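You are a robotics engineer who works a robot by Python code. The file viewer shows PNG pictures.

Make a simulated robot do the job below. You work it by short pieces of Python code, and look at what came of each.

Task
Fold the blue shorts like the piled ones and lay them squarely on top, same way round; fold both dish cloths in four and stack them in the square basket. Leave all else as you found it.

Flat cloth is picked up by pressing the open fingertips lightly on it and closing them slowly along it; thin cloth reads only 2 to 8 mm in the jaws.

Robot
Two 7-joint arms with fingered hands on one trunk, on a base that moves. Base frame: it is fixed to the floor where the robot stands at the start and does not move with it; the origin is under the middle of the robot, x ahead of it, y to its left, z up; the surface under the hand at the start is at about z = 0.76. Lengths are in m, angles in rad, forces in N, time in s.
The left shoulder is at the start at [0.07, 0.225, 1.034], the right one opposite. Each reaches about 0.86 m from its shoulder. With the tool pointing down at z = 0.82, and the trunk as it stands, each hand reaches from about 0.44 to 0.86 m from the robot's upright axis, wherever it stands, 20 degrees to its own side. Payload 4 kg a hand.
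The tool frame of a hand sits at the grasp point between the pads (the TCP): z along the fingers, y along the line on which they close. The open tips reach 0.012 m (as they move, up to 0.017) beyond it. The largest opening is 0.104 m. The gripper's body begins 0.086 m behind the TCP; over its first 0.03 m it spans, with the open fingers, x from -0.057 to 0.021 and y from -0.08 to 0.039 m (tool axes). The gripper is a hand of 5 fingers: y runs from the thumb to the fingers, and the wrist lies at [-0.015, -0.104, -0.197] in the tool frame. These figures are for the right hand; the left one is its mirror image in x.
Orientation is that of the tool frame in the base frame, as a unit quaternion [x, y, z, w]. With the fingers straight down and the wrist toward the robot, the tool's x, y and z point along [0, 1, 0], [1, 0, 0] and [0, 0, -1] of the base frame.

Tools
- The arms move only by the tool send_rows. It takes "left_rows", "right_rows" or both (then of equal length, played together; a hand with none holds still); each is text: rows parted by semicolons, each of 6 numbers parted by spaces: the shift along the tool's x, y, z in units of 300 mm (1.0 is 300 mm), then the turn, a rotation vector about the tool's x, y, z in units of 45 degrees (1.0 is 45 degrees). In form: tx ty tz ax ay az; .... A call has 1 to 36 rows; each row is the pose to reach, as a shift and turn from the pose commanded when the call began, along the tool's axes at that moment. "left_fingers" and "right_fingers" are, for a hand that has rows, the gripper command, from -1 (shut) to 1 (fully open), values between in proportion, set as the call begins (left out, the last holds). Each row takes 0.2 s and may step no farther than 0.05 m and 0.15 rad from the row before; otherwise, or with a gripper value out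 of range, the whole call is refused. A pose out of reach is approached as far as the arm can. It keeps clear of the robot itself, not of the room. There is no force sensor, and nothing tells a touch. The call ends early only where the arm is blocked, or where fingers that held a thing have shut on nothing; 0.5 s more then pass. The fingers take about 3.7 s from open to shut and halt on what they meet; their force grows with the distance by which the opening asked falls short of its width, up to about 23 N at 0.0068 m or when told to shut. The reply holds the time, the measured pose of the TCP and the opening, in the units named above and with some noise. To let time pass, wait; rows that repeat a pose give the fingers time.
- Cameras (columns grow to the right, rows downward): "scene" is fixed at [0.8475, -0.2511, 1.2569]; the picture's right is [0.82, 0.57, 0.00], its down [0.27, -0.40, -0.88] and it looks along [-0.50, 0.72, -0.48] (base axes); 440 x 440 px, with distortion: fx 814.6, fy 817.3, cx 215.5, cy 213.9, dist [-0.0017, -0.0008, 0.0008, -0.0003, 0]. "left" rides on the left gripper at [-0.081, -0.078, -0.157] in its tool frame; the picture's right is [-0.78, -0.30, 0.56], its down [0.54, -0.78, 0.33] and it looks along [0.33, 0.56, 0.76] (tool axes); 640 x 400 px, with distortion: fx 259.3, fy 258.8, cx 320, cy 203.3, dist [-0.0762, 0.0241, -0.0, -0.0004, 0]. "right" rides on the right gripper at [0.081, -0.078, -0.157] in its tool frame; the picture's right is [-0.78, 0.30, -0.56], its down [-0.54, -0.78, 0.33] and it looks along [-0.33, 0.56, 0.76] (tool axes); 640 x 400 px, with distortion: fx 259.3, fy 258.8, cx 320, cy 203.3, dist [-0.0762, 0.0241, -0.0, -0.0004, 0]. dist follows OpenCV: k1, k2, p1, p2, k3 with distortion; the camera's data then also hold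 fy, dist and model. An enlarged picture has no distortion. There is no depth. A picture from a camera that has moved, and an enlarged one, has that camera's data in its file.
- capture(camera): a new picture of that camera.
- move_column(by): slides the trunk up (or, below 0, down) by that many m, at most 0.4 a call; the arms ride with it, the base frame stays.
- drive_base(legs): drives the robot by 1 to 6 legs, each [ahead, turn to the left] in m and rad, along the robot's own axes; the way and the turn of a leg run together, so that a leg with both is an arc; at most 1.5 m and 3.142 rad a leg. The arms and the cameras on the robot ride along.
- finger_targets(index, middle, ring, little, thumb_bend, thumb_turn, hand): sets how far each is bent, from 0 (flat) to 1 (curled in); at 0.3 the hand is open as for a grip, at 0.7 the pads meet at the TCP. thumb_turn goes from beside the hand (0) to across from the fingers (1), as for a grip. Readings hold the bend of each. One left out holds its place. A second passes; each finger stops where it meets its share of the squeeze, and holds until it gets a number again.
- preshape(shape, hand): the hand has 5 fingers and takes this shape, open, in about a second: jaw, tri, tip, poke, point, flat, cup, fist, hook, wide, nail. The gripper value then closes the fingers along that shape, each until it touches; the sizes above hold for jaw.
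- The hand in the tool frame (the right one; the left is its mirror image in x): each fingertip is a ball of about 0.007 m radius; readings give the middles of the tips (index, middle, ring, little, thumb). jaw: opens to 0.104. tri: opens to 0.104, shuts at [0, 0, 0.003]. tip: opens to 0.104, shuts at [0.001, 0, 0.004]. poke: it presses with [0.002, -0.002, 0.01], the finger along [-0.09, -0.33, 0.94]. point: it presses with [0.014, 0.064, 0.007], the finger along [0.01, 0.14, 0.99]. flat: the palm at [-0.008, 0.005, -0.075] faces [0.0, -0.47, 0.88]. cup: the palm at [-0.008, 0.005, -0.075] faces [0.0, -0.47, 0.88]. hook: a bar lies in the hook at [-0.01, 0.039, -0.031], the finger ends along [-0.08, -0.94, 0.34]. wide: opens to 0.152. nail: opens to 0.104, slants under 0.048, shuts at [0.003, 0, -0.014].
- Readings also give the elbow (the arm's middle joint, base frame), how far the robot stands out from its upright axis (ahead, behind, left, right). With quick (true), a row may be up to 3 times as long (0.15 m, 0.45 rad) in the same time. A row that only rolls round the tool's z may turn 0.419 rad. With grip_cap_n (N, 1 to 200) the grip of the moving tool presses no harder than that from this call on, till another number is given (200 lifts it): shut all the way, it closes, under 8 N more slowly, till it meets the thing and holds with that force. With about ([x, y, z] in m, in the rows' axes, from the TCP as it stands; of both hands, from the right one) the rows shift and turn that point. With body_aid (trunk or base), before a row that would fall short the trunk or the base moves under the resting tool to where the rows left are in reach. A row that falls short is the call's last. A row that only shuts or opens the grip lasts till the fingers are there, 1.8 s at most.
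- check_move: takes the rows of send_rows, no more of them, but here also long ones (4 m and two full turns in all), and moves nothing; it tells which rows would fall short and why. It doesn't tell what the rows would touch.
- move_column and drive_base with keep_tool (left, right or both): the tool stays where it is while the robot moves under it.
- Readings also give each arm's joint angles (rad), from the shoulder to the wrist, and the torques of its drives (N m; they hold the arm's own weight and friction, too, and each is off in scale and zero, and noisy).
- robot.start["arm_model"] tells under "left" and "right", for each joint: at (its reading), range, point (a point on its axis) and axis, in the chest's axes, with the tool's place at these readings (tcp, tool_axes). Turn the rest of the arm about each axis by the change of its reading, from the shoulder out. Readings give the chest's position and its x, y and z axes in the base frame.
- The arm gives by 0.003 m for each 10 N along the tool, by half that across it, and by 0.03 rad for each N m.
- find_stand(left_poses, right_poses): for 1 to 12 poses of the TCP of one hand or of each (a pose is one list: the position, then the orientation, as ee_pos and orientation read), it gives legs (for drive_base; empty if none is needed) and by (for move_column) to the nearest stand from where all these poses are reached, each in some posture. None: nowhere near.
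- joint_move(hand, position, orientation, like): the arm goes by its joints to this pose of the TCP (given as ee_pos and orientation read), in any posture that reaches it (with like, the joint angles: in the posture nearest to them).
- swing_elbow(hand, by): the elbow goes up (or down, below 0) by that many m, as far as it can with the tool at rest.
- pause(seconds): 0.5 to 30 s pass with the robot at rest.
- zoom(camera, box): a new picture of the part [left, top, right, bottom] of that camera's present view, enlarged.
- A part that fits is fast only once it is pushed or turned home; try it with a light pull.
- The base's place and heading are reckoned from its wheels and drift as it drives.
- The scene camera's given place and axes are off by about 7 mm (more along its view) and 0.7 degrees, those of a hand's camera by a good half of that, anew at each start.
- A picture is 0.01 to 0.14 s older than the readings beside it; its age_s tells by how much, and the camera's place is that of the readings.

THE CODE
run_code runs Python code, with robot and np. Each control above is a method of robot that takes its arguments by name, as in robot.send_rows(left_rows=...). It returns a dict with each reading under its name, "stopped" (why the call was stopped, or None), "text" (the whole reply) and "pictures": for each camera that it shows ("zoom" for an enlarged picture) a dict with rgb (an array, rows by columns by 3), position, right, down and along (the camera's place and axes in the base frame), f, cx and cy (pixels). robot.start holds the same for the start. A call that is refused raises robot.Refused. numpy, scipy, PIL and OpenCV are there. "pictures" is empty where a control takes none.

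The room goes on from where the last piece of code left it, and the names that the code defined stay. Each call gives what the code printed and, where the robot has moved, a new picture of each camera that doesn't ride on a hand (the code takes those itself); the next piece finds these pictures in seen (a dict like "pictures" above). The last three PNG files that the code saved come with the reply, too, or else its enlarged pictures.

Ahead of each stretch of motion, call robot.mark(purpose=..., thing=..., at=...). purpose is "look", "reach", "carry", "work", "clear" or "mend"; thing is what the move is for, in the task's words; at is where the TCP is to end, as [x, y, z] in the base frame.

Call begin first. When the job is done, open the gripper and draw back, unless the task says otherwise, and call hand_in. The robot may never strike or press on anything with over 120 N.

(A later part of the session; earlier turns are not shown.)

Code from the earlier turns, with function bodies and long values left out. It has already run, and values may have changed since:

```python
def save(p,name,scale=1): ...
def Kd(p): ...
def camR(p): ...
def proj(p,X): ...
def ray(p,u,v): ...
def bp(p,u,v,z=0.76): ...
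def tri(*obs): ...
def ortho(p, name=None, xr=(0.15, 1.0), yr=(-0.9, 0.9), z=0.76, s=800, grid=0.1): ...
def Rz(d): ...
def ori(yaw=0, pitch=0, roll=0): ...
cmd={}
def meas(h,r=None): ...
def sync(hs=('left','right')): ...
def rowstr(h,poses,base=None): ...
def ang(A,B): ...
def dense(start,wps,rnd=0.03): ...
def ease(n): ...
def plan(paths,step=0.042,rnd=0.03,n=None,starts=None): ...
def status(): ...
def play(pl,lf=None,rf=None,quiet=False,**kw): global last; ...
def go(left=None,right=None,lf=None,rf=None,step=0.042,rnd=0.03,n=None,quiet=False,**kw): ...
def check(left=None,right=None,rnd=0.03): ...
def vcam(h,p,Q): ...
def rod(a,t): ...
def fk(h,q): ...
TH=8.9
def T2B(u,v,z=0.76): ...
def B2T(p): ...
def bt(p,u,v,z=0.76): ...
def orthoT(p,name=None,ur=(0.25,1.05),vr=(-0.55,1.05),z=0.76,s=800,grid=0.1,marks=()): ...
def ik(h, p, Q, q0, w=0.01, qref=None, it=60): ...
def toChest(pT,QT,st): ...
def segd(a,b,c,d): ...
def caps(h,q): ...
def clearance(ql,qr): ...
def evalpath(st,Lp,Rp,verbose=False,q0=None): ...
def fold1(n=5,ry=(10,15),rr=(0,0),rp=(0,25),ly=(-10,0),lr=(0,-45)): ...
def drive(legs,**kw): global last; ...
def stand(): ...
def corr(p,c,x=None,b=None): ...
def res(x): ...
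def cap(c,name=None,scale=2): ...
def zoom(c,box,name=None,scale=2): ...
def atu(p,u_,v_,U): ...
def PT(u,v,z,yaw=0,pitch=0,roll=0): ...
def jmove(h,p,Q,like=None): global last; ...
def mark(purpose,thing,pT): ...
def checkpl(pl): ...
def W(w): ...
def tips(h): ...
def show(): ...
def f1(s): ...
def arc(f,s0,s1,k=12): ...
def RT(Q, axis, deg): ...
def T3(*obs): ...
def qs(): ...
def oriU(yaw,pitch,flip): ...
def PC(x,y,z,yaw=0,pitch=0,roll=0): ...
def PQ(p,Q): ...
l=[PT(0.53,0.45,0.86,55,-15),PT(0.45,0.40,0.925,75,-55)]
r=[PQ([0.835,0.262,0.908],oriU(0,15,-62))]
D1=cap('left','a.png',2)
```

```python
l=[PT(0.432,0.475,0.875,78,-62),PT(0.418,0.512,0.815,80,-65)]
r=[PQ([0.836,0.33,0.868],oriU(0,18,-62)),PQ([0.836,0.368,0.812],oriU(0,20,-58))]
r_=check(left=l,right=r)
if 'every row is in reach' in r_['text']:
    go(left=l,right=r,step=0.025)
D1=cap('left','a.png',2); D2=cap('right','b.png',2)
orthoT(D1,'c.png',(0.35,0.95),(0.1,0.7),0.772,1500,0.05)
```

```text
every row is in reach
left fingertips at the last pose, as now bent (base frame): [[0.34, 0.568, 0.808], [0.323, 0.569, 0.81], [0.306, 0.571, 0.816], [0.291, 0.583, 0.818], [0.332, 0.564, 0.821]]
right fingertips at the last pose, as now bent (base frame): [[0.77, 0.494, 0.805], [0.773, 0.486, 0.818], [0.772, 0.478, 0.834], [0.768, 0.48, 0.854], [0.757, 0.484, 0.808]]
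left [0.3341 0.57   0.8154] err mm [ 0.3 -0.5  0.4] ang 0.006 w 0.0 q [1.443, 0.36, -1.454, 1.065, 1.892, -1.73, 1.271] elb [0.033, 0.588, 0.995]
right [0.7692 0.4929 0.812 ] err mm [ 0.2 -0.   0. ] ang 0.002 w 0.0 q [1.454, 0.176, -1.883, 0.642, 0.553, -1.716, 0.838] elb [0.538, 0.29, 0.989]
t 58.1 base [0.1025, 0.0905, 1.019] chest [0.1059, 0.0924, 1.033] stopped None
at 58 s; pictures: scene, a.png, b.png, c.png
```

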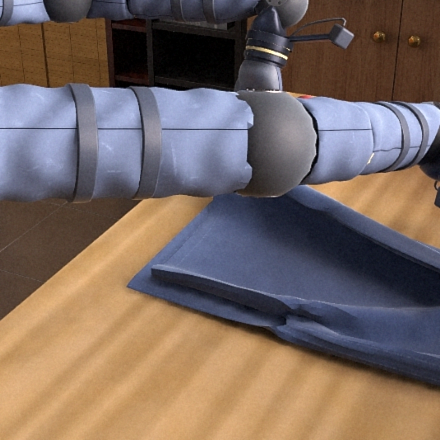

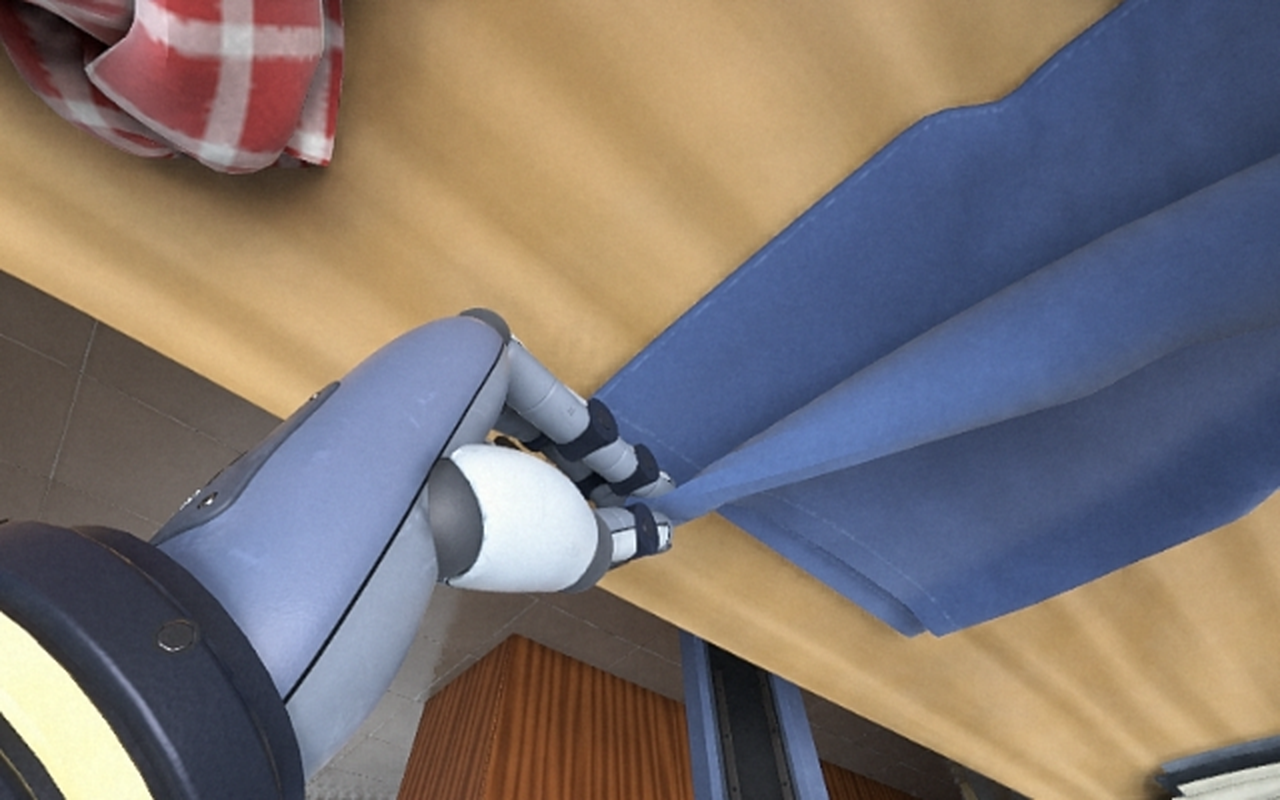

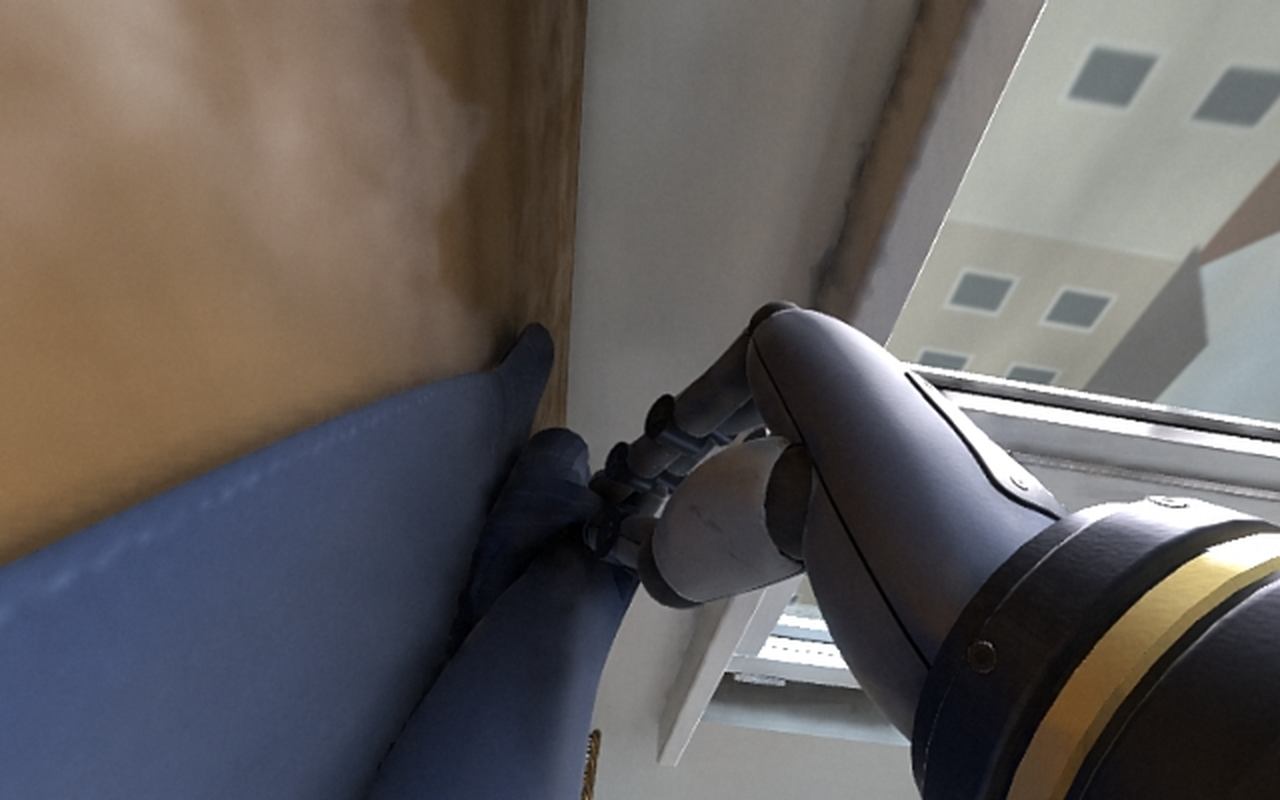

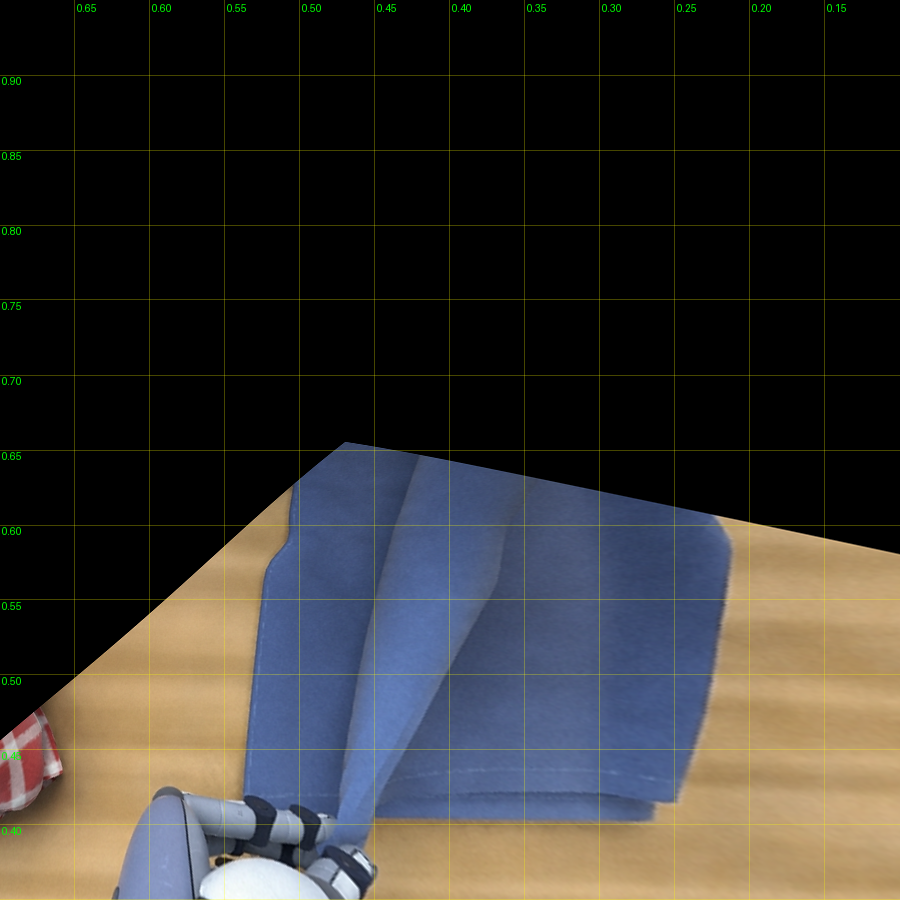

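```python
mark('clear','blue shorts',(0.42,0.52,0.97))
pL,QL=cmd['left']; pR,QR=cmd['right']
go(left=[PT(0.418,0.518,0.80,80,-65)],right=[(pR+T2B(0.003,0.006,-0.008),QR)],lf=W(0.04),rf=W(0.04),n=6,quiet=True,grip_cap_n=8)
l=[PT(0.418,0.555,0.835,80,-60),PT(0.43,0.53,0.98,25,-5,-25)]
r=[PQ([0.835,0.395,0.85],oriU(0,20,-50)),PT(0.72,0.20,1.0,10,0,-10)]
go(left=l,right=r,lf=W(0.05),rf=W(0.05))
D1=cap('left','a.png',2); D2=cap('right','b.png',2)
orthoT(D1,'c.png',(0.35,0.95),(0.1,0.7),0.772,1500,0.05)
```

```text
left [0.3428 0.5902 0.9802] err mm [-0.   0.1  0.2] ang 0.004 w 0.0493 q [1.599, 0.684, -1.213, 1.665, 1.648, -1.25, 0.696] elb [-0.073, 0.599, 1.047]
right [0.6796 0.3094 1.0002] err mm [-0.8  0.4  0.2] ang 0.003 w 0.0485 q [2.1, 1.11, -1.677, 1.96, 1.241, -1.902, 1.307] elb [0.653, 0.004, 1.114]
t 63.3 base [0.1025, 0.0905, 1.019] chest [0.1059, 0.0925, 1.0323] stopped None
at 63 s; pictures: scene, a.png, b.png, c.png
```

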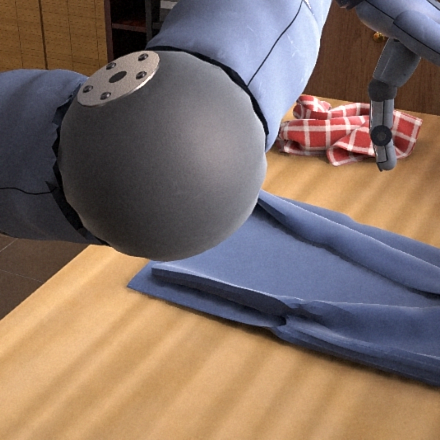

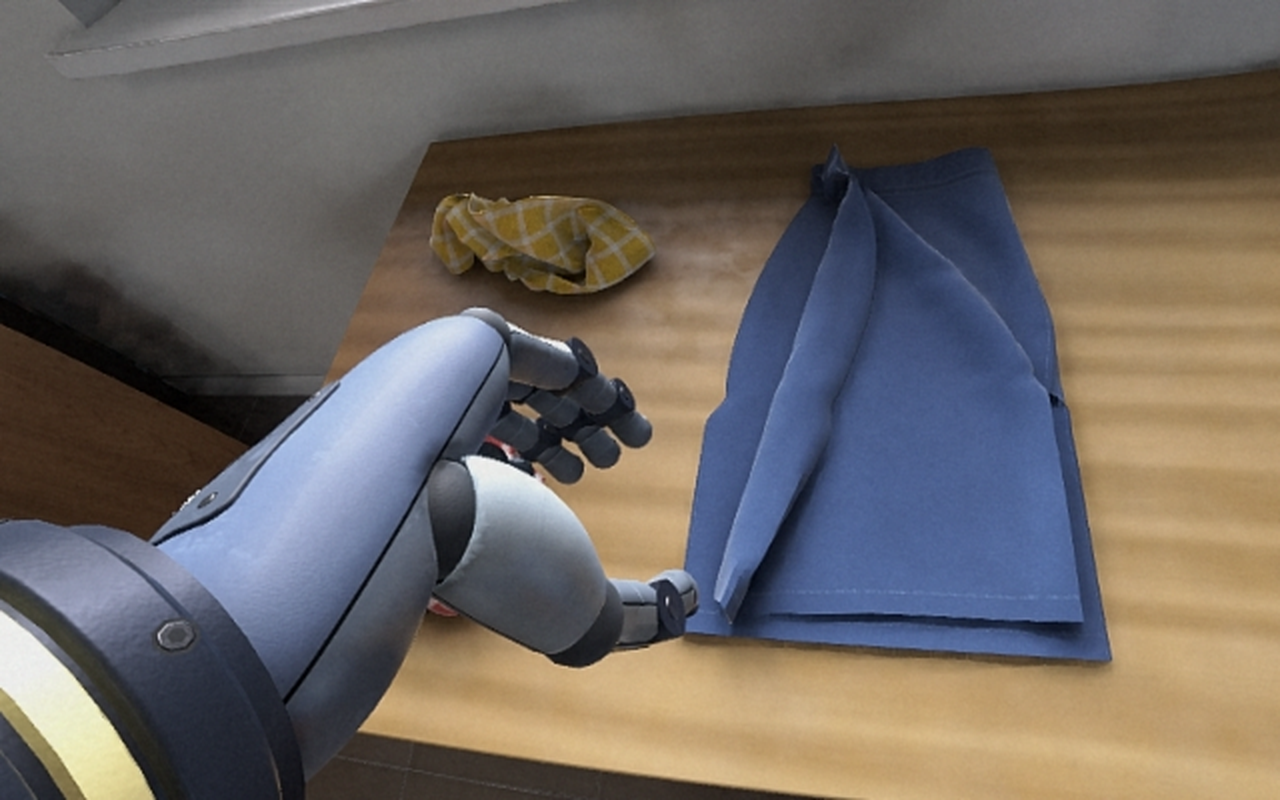

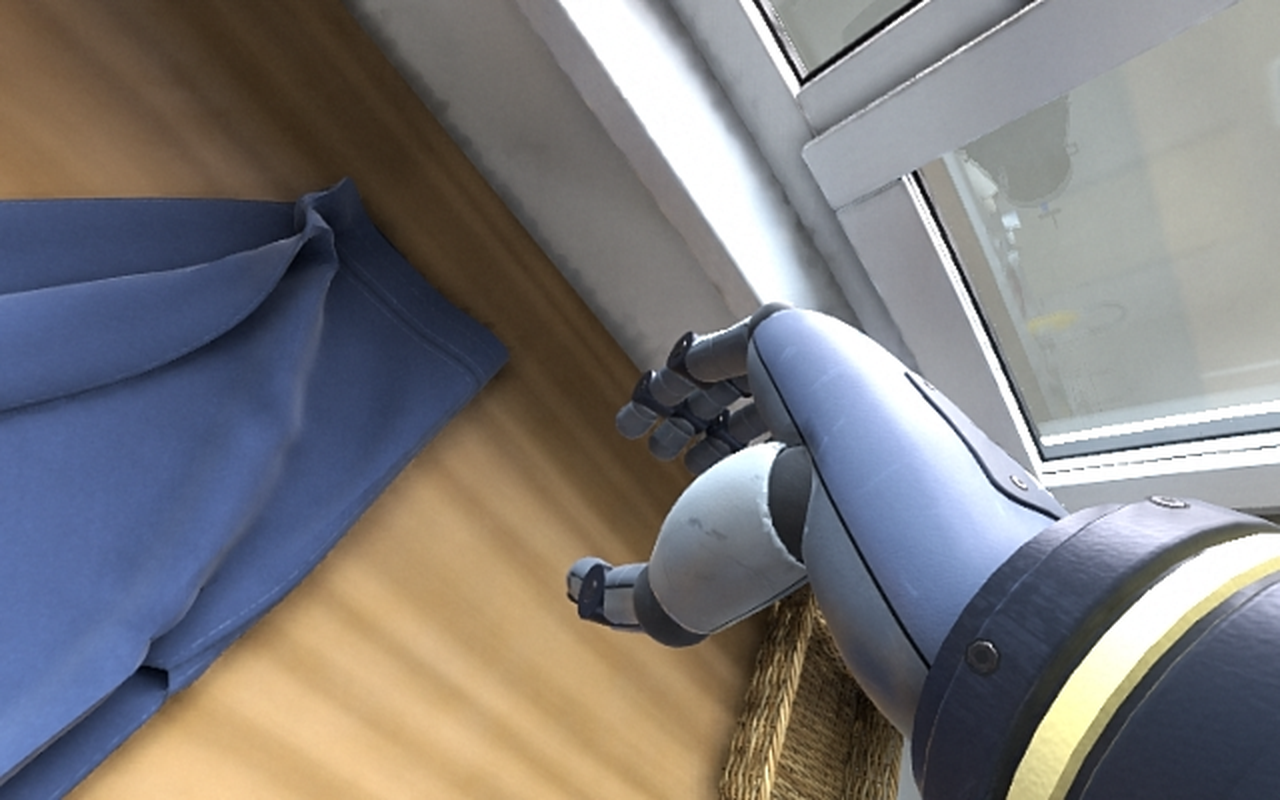

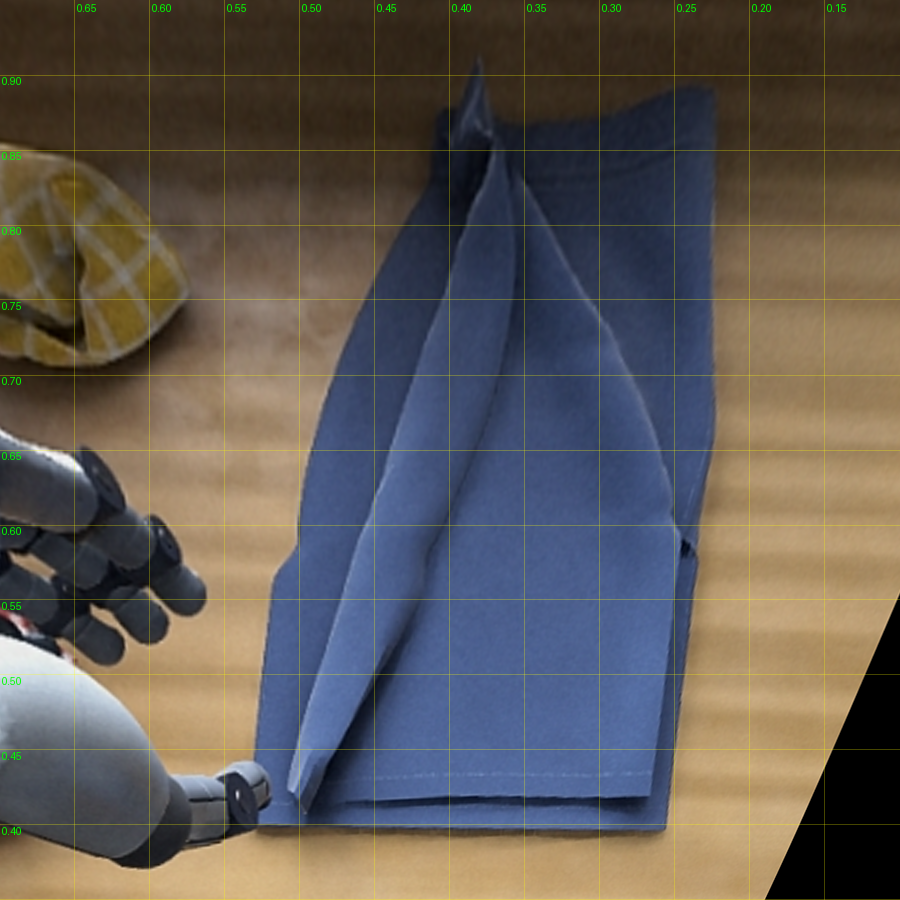

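```python
E1=zoom('right',[110,70,210,170],'a.png',2)
E2=zoom('left',[380,55,470,135],'b.png',2)
E3=zoom('scene',[240,170,440,370],'c.png',2)
```

```text
at 63 s; pictures: a.png, b.png, c.png
```

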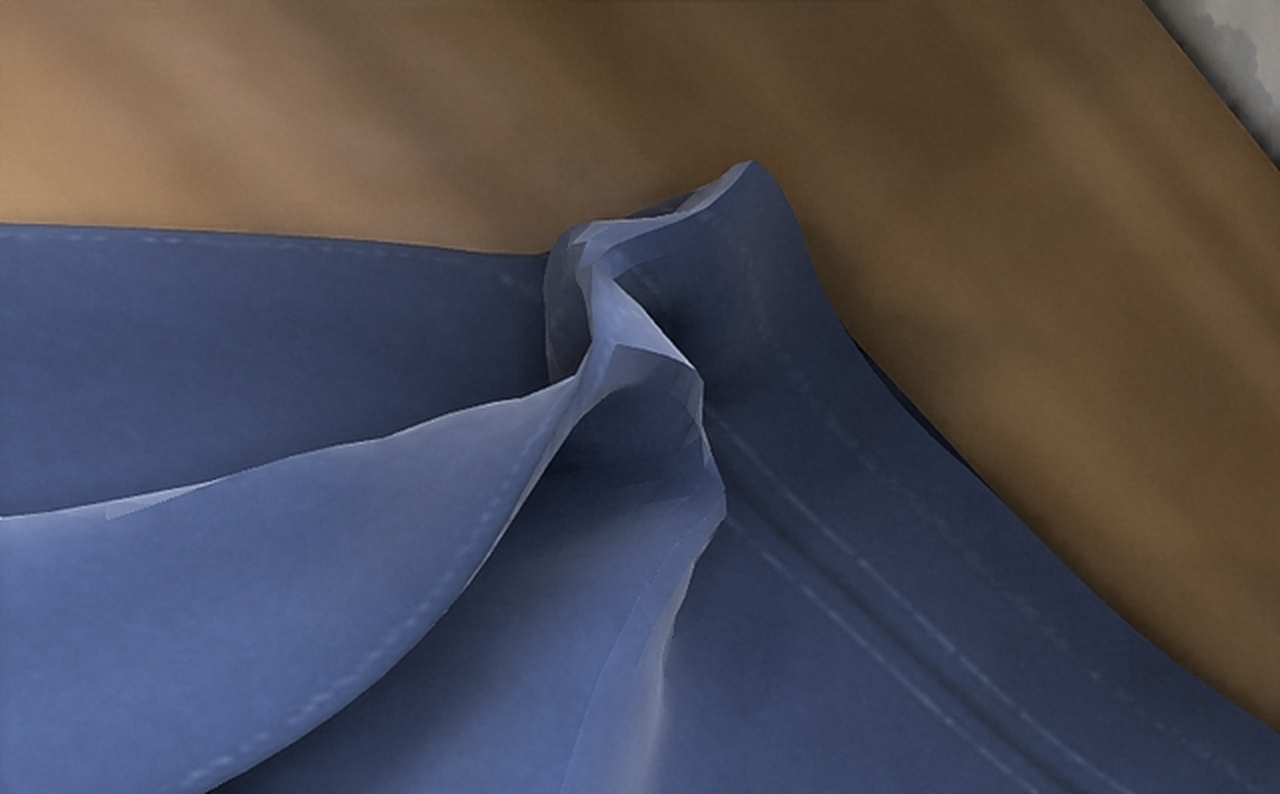

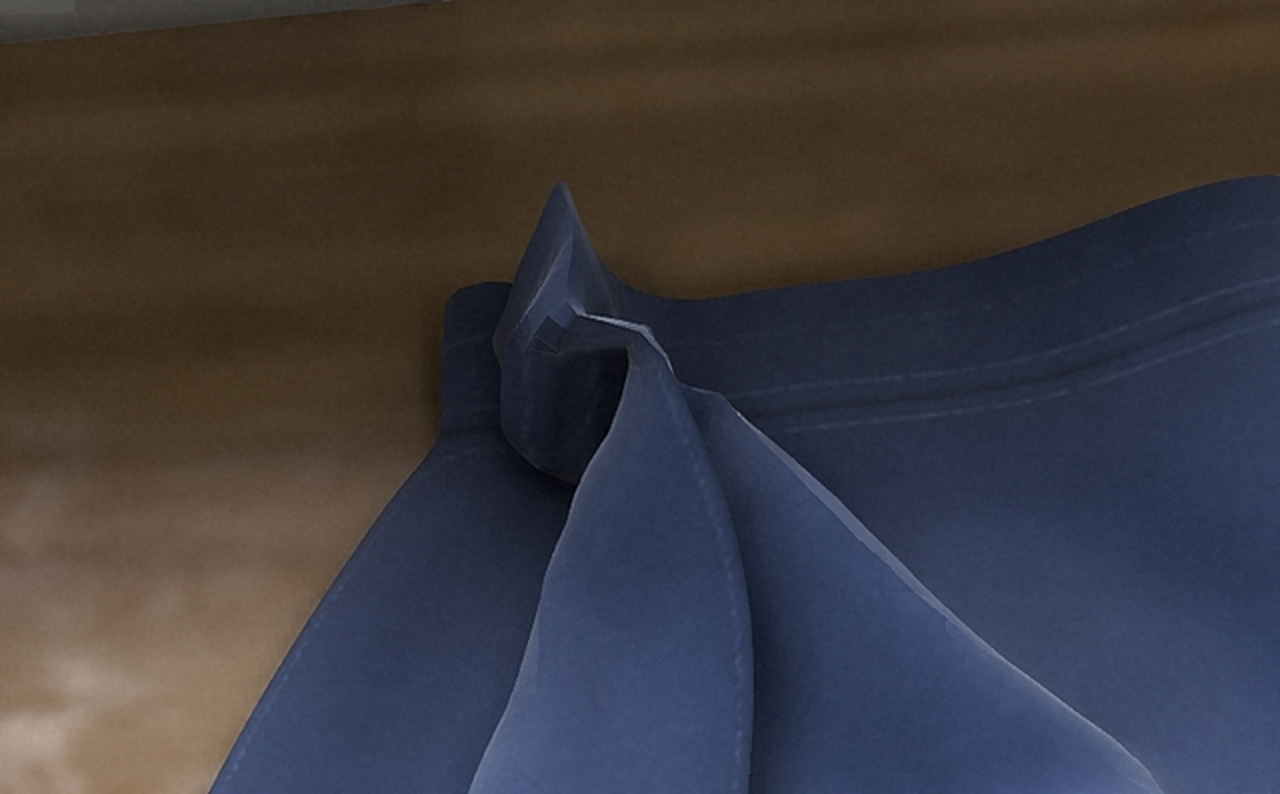

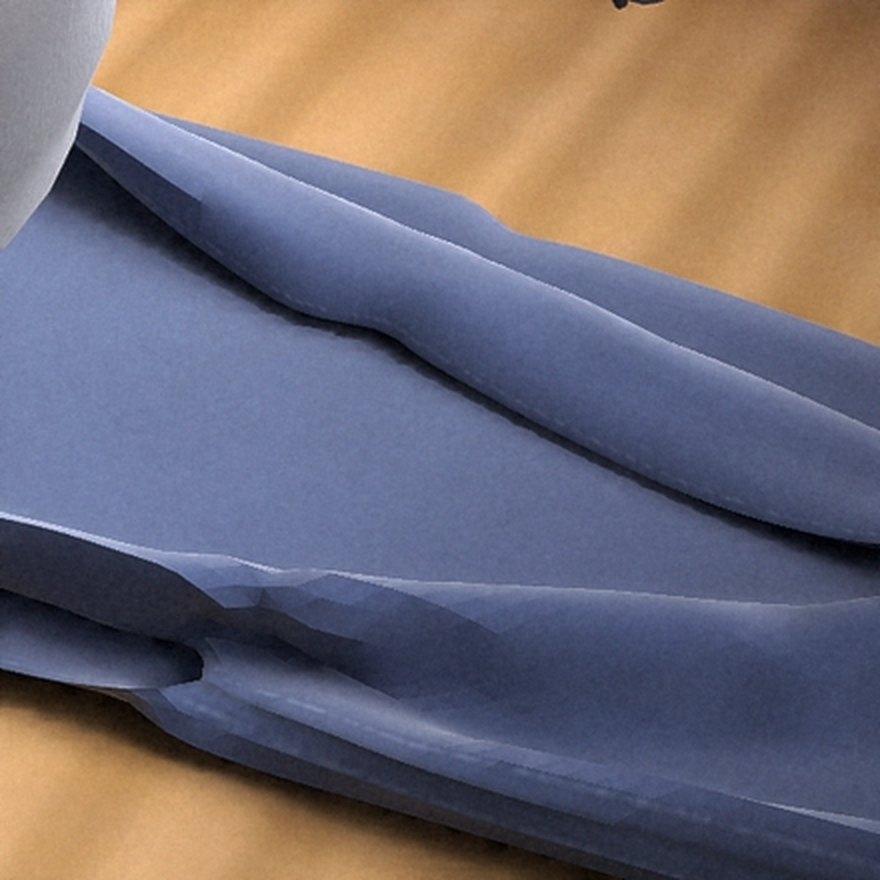

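```python
mark('mend','blue shorts',(0.585,0.372,0.78))
l=[PT(0.575,0.38,0.84,-14),PT(0.585,0.370,0.781,-16)]
r=[PT(0.785,0.275,0.83,55),PT(0.785,0.275,0.776,55)]
r_=check(left=l,right=r)
evalpath(stand(),[(B2T(p),Rz(-TH)@Q) for p,Q in l[-1:]],[(B2T(p),Rz(-TH)@Q) for p,Q in r[-1:]],True,qs())
if 'every row is in reach' in r_['text']:
    go(left=l,right=r,lf=1,rf=W(0.02),step=0.03); show()
D1=cap('left','a.png',2); D2=cap('right','b.png',2)
```

```text
every row is in reach
left fingertips at the last pose, as now bent (base frame): [[0.552, 0.446, 0.777], [0.554, 0.463, 0.777], [0.557, 0.479, 0.78], [0.561, 0.494, 0.793], [0.488, 0.46, 0.778]]
right fingertips at the last pose, as now bent (base frame): [[0.742, 0.424, 0.772], [0.757, 0.417, 0.772], [0.771, 0.41, 0.776], [0.787, 0.405, 0.788], [0.719, 0.363, 0.773]]
[ 1.35  0.08 -1.45  1.39  1.23 -0.99  0.18] [ 1.33  1.22 -1.44  1.7   1.18 -0.9   0.5 ] 0.000 0.000 clr 0.097 0.256
left [0.5214 0.4553 0.781 ] err mm [ 0.7 -0.8  0. ] ang 0.004 w 0.0966 q [1.395, 0.082, -1.506, 1.391, 1.267, -0.951, 0.199] elb [0.116, 0.551, 0.977]
right [0.7333 0.3931 0.776 ] err mm [ 0.3 -0.   0. ] ang 0.005 w 0.0201 q [1.613, 1.204, -1.806, 1.696, 1.23, -0.798, 0.557] elb [0.6619, -0.009, 1.034]
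t 66.4 base [0.1025, 0.0905, 1.019] chest [0.1058, 0.0922, 1.0333] stopped None
left T [0.5856 0.3692 0.781 ] w 0.0966 bend [0.3, 0.3, 0.3, 0.32, 0.34, 0.97] tq [16.47, -0.2, 7.25, 1.26, -0.17, 0.62, 0.14]
   tips [[-0.0065, 0.0594, 0.0022], [0.0108, 0.0592, 0.0036], [0.0279, 0.0598, 0.0005], [0.0424, 0.0549, -0.0182], [0.0006, -0.0597, 0.0013]]
   tipz [0.7718 0.7704 0.7736 0.7923 0.7727]
right T [0.7853 0.2749 0.776 ] w 0.0201 bend [0.62, 0.62, 0.62, 0.62, 0.63, 1.0] tq [15.52, -0.48, 7.79, -0.05, -0.32, 0.75, 0.03]
   tips [[0.0066, 0.0171, 0.0033], [-0.0118, 0.0174, 0.0038], [-0.0271, 0.0179, 0.0001], [-0.0429, 0.02, -0.0118], [0.0006, -0.0174, 0.0029]]
   tipz [0.7656 0.7652 0.7689 0.7809 0.7662]
at 67 s; pictures: scene, a.png, b.png
```

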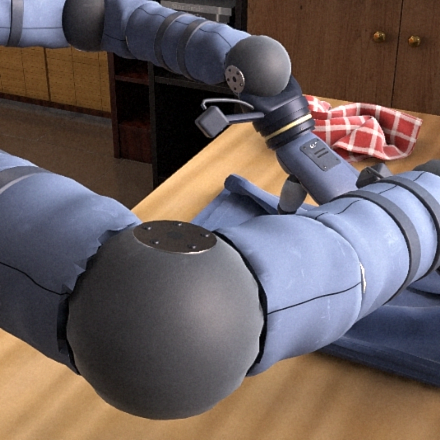

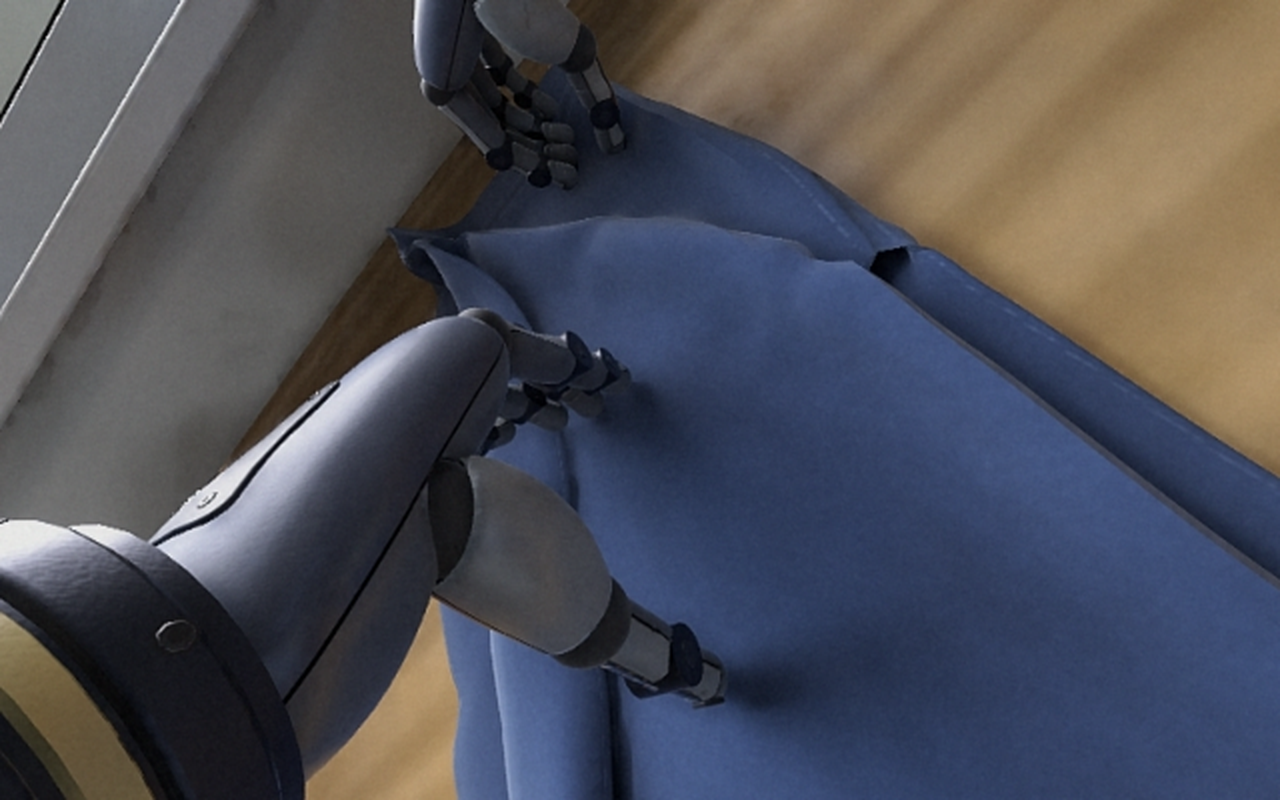

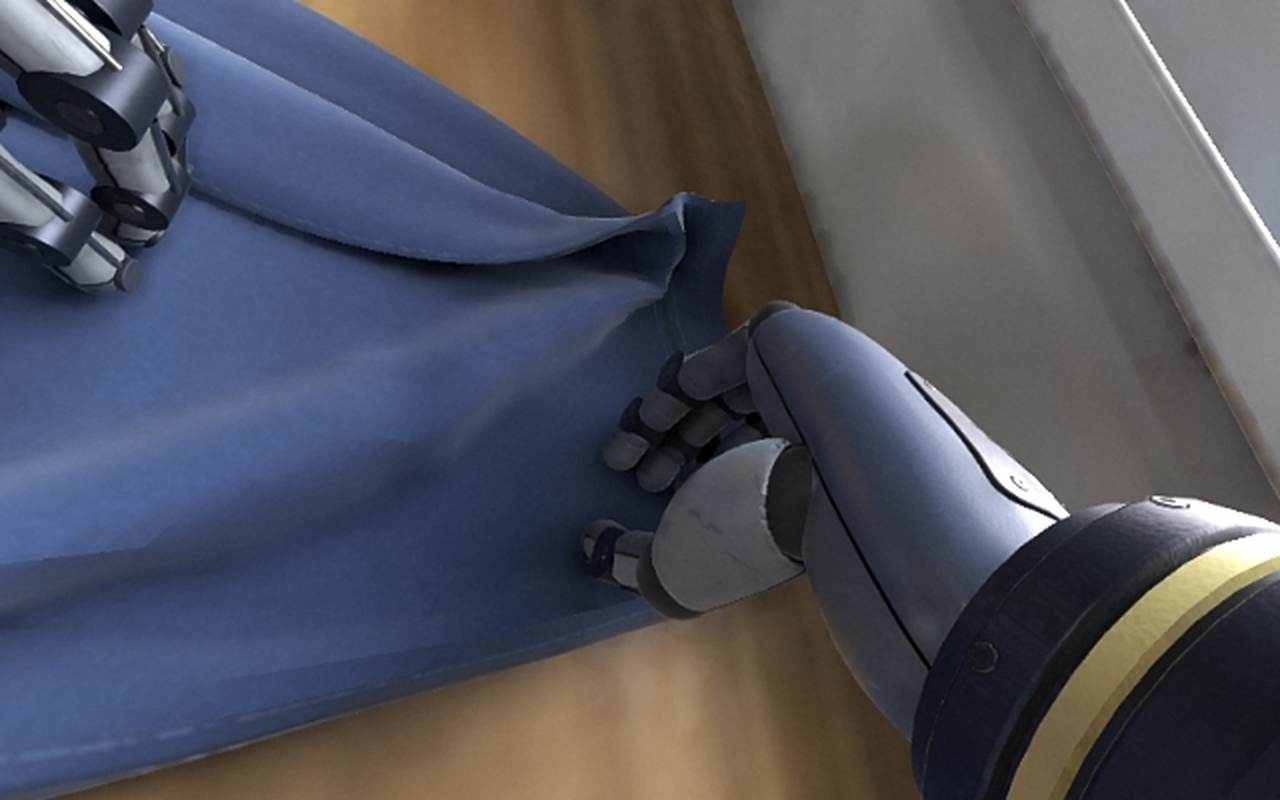

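```python
go(left=[PT(0.585,0.372,0.778,-16,1)],right=[PT(0.785,0.275,0.7715,55)],n=2)
go(left=[PT(0.595,0.47,0.778,-16,1)],step=0.018)
D1=cap('left','a.png',1.5); D2=cap('right','b.png',1.5)
```

```text
left [0.5206 0.4578 0.7783] err mm [ 0.2 -0.2  0.3] ang 0.004 w 0.0966 q [1.384, 0.093, -1.506, 1.395, 1.26, -0.935, 0.194] elb [0.113, 0.552, 0.973]
right [0.7333 0.3934 0.7751] err mm [0.3 0.3 3.6] ang 0.006 w 0.0207 q [1.607, 1.204, -1.806, 1.698, 1.22, -0.789, 0.565] elb [0.6619, -0.009, 1.034]
t 71.0 base [0.1025, 0.0905, 1.019] chest [0.1051, 0.0917, 1.0332] stopped None
left [0.5154 0.5568 0.7788] err mm [0.3 0.4 0.8] ang 0.004 w 0.0966 q [1.381, 0.131, -1.44, 1.138, 1.466, -0.937, -0.182] elb [0.102, 0.558, 0.973]
right [0.7333 0.3934 0.7753] err mm [0.3 0.3 3.8] ang 0.005 w 0.0194 q [1.609, 1.204, -1.805, 1.696, 1.223, -0.792, 0.562] elb [0.662, -0.009, 1.033]
t 73.0 base [0.1025, 0.0905, 1.019] chest [0.1052, 0.0916, 1.0327] stopped None
at 74 s; pictures: scene, a.png, b.png
```

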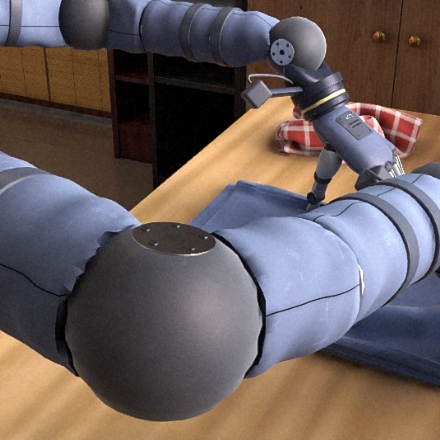

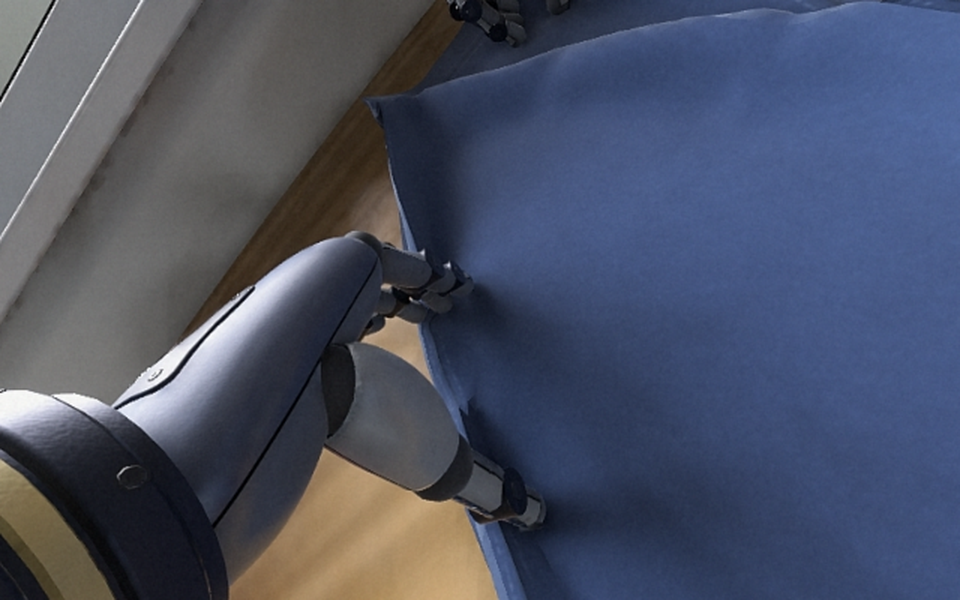

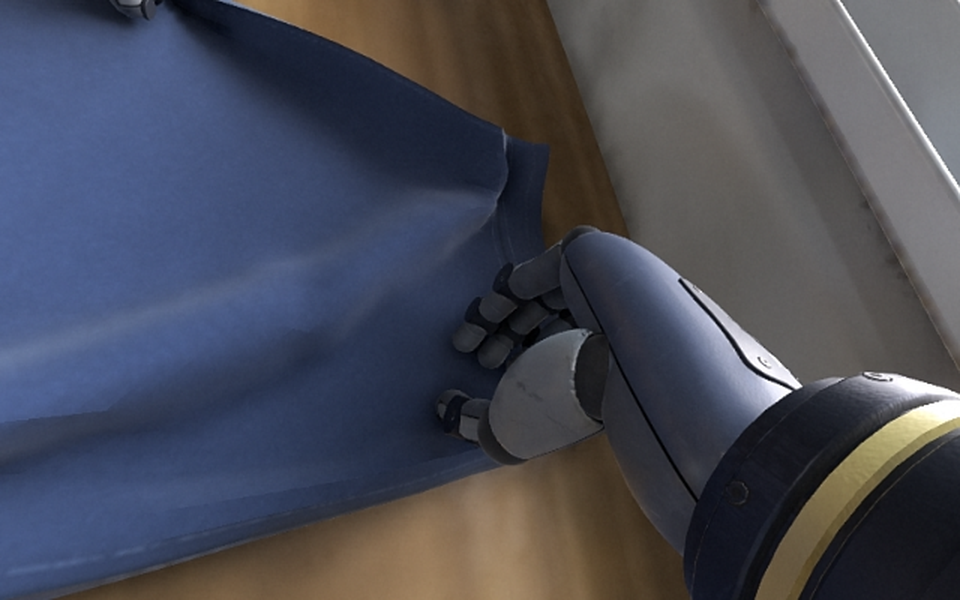

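```python
go(left=[PT(0.595,0.50,0.7765,-14,1),PT(0.595,0.535,0.7765,-12,1),PT(0.585,0.55,0.80,-10,0),PT(0.47,0.50,0.95,15,-5,-25)],step=0.03,rnd=0.015)
D1=cap('left','a.png',2); D2=cap('right','b.png',1.5)
orthoT(D1,'c.png',(0.35,0.95),(0.1,0.7),0.768,1500,0.05)
```

```text
left [0.3868 0.5668 0.9498] err mm [-0.2  0.1 -0.2] ang 0.004 w 0.0966 q [1.569, 0.55, -1.269, 1.557, 1.693, -1.19, 0.531] elb [-0.029, 0.6, 1.038]
right [0.7332 0.3934 0.7752] err mm [0.2 0.3 3.7] ang 0.006 w 0.0202 q [1.609, 1.206, -1.805, 1.7, 1.22, -0.789, 0.564] elb [0.662, -0.009, 1.033]
t 78.6 base [0.1025, 0.0905, 1.019] chest [0.1051, 0.0919, 1.0324] stopped None
at 80 s; pictures: scene, a.png, b.png, c.png
```

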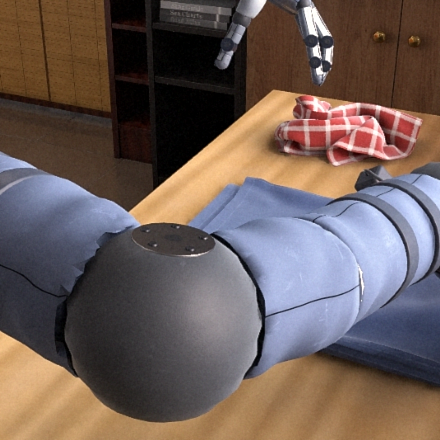

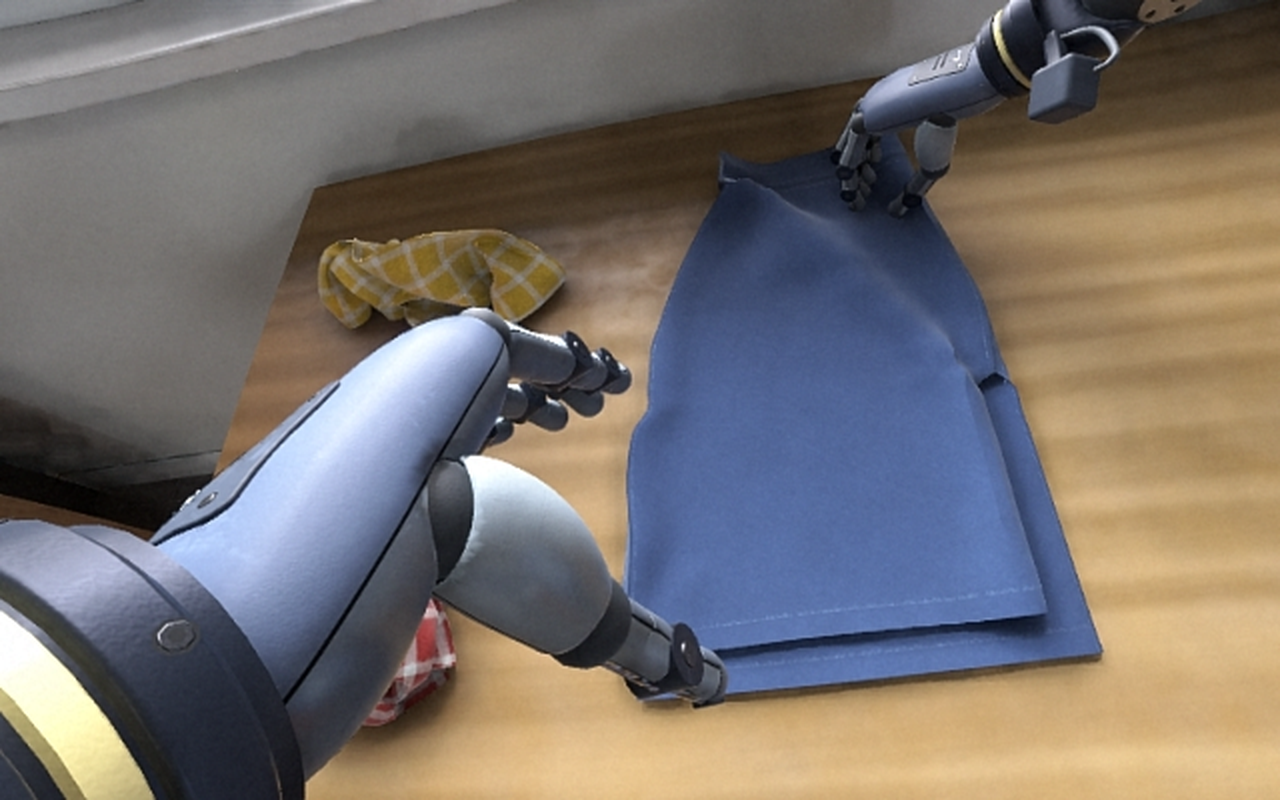

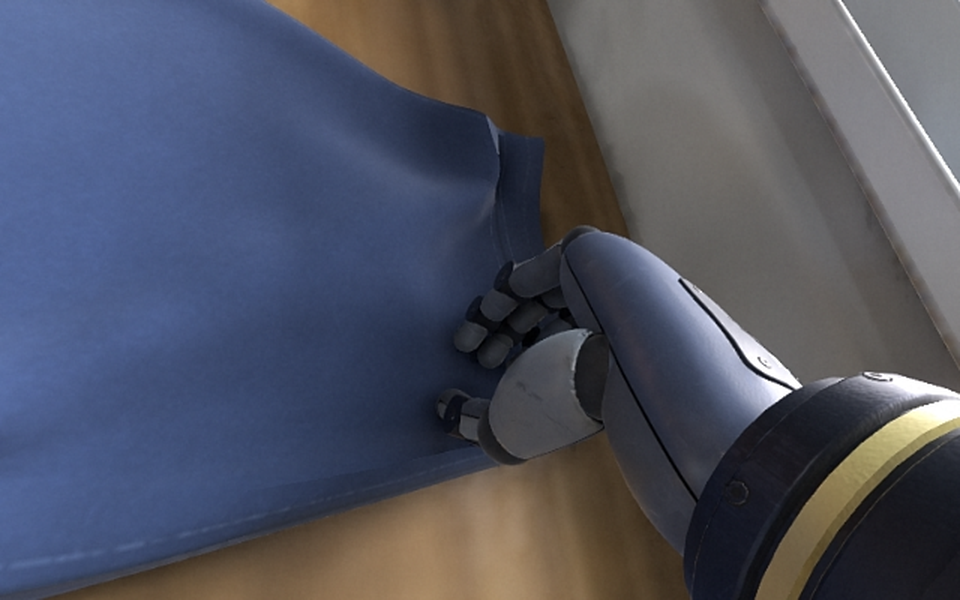

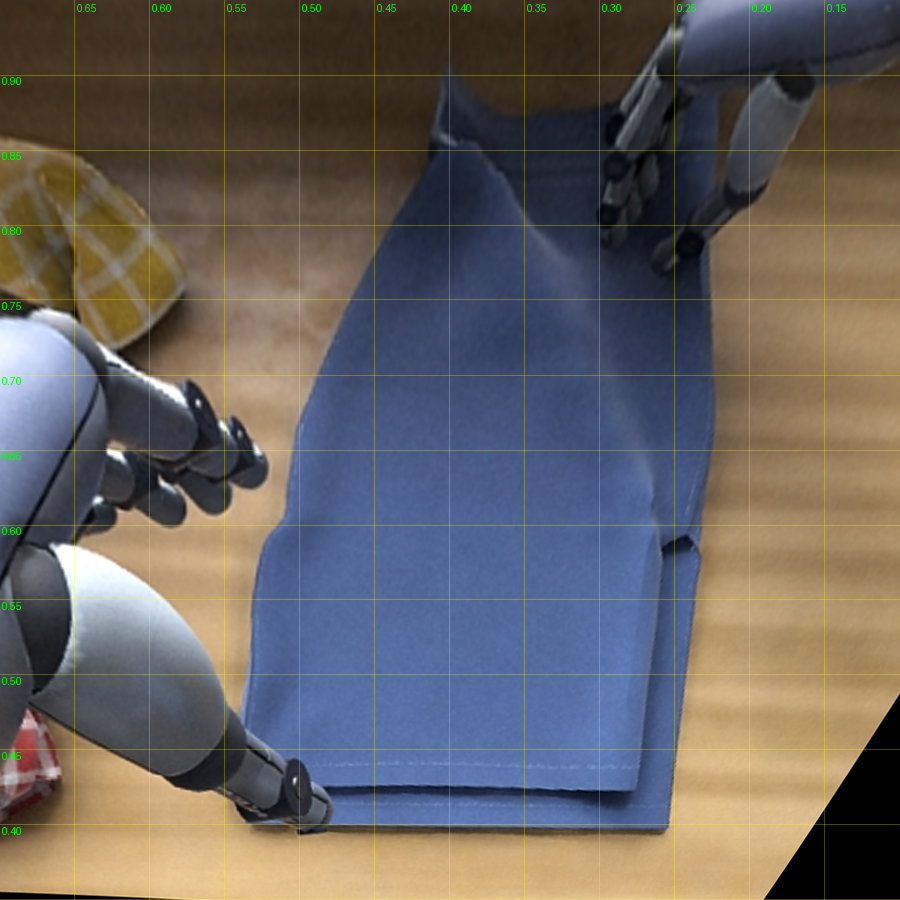

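```python
mark('mend','blue shorts',(0.452,0.414,0.774))
l=[PT(0.48,0.42,0.82,-65,1),PT(0.48,0.42,0.774,-65,1)]
r_=check(left=l)
go(left=l,step=0.035)
go(left=[PT(0.456,0.416,0.774,-65,1)],step=0.008)
D2=cap('right','b.png',1.5)
go(left=[PT(0.456,0.416,0.81,-65,1),PT(0.45,0.50,0.96,0,-5,-15)],right=[PT(0.785,0.275,0.83,55),PT(0.66,0.17,0.97,30,-5,0)],lf=W(0.06),rf=W(0.06))
D1=cap('left','a.png',2); D2=cap('right','b.png',2)
orthoT(D1,'c.png',(0.35,0.95),(0.1,0.7),0.768,1500,0.05)
```

```text
every row is in reach
left fingertips at the last pose, as now bent (base frame): [[0.437, 0.437, 0.772], [0.451, 0.446, 0.771], [0.466, 0.455, 0.775], [0.476, 0.467, 0.794], [0.376, 0.538, 0.771]]
left [0.4099 0.4893 0.7751] err mm [0.7 0.1 1.1] ang 0.005 w 0.0966 q [1.26, 0.274, -1.288, 1.361, 1.789, -1.318, -1.014] elb [0.053, 0.57, 0.94]
right [0.7333 0.3935 0.7748] err mm [0.3 0.4 3.3] ang 0.008 w 0.0163 q [1.607, 1.206, -1.805, 1.7, 1.218, -0.787, 0.565] elb [0.662, -0.009, 1.033]
t 84.0 base [0.1025, 0.0905, 1.019] chest [0.1053, 0.0919, 1.0329] stopped None
left [0.3873 0.4821 0.7744] err mm [1.1 0.6 0.4] ang 0.005 w 0.0932 q [1.239, 0.344, -1.285, 1.477, 1.778, -1.304, -0.97] elb [0.03, 0.576, 0.935]
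right [0.7334 0.3936 0.7747] err mm [0.4 0.5 3.2] ang 0.005 w 0.0165 q [1.607, 1.206, -1.805, 1.7, 1.218, -0.787, 0.565] elb [0.662, -0.009, 1.033]
t 85.5 base [0.1025, 0.0905, 1.019] chest [0.1054, 0.092, 1.0328] stopped None
left [0.3678 0.5639 0.9599] err mm [ 0.6  0.3 -0.1] ang 0.007 w 0.0605 q [1.607, 0.525, -1.244, 1.541, 1.73, -1.316, 0.239] elb [-0.021, 0.599, 1.049]
right [0.6261 0.2698 0.9697] err mm [ 0.3 -0.3 -0.3] ang 0.004 w 0.0583 q [2.037, 1.396, -1.541, 2.217, 1.412, -1.679, 1.105] elb [0.643, -0.077, 1.067]
t 89.3 base [0.1025, 0.0905, 1.019] chest [0.106, 0.0921, 1.032] stopped None
at 89 s; pictures: scene, a.png, b.png, c.png
```

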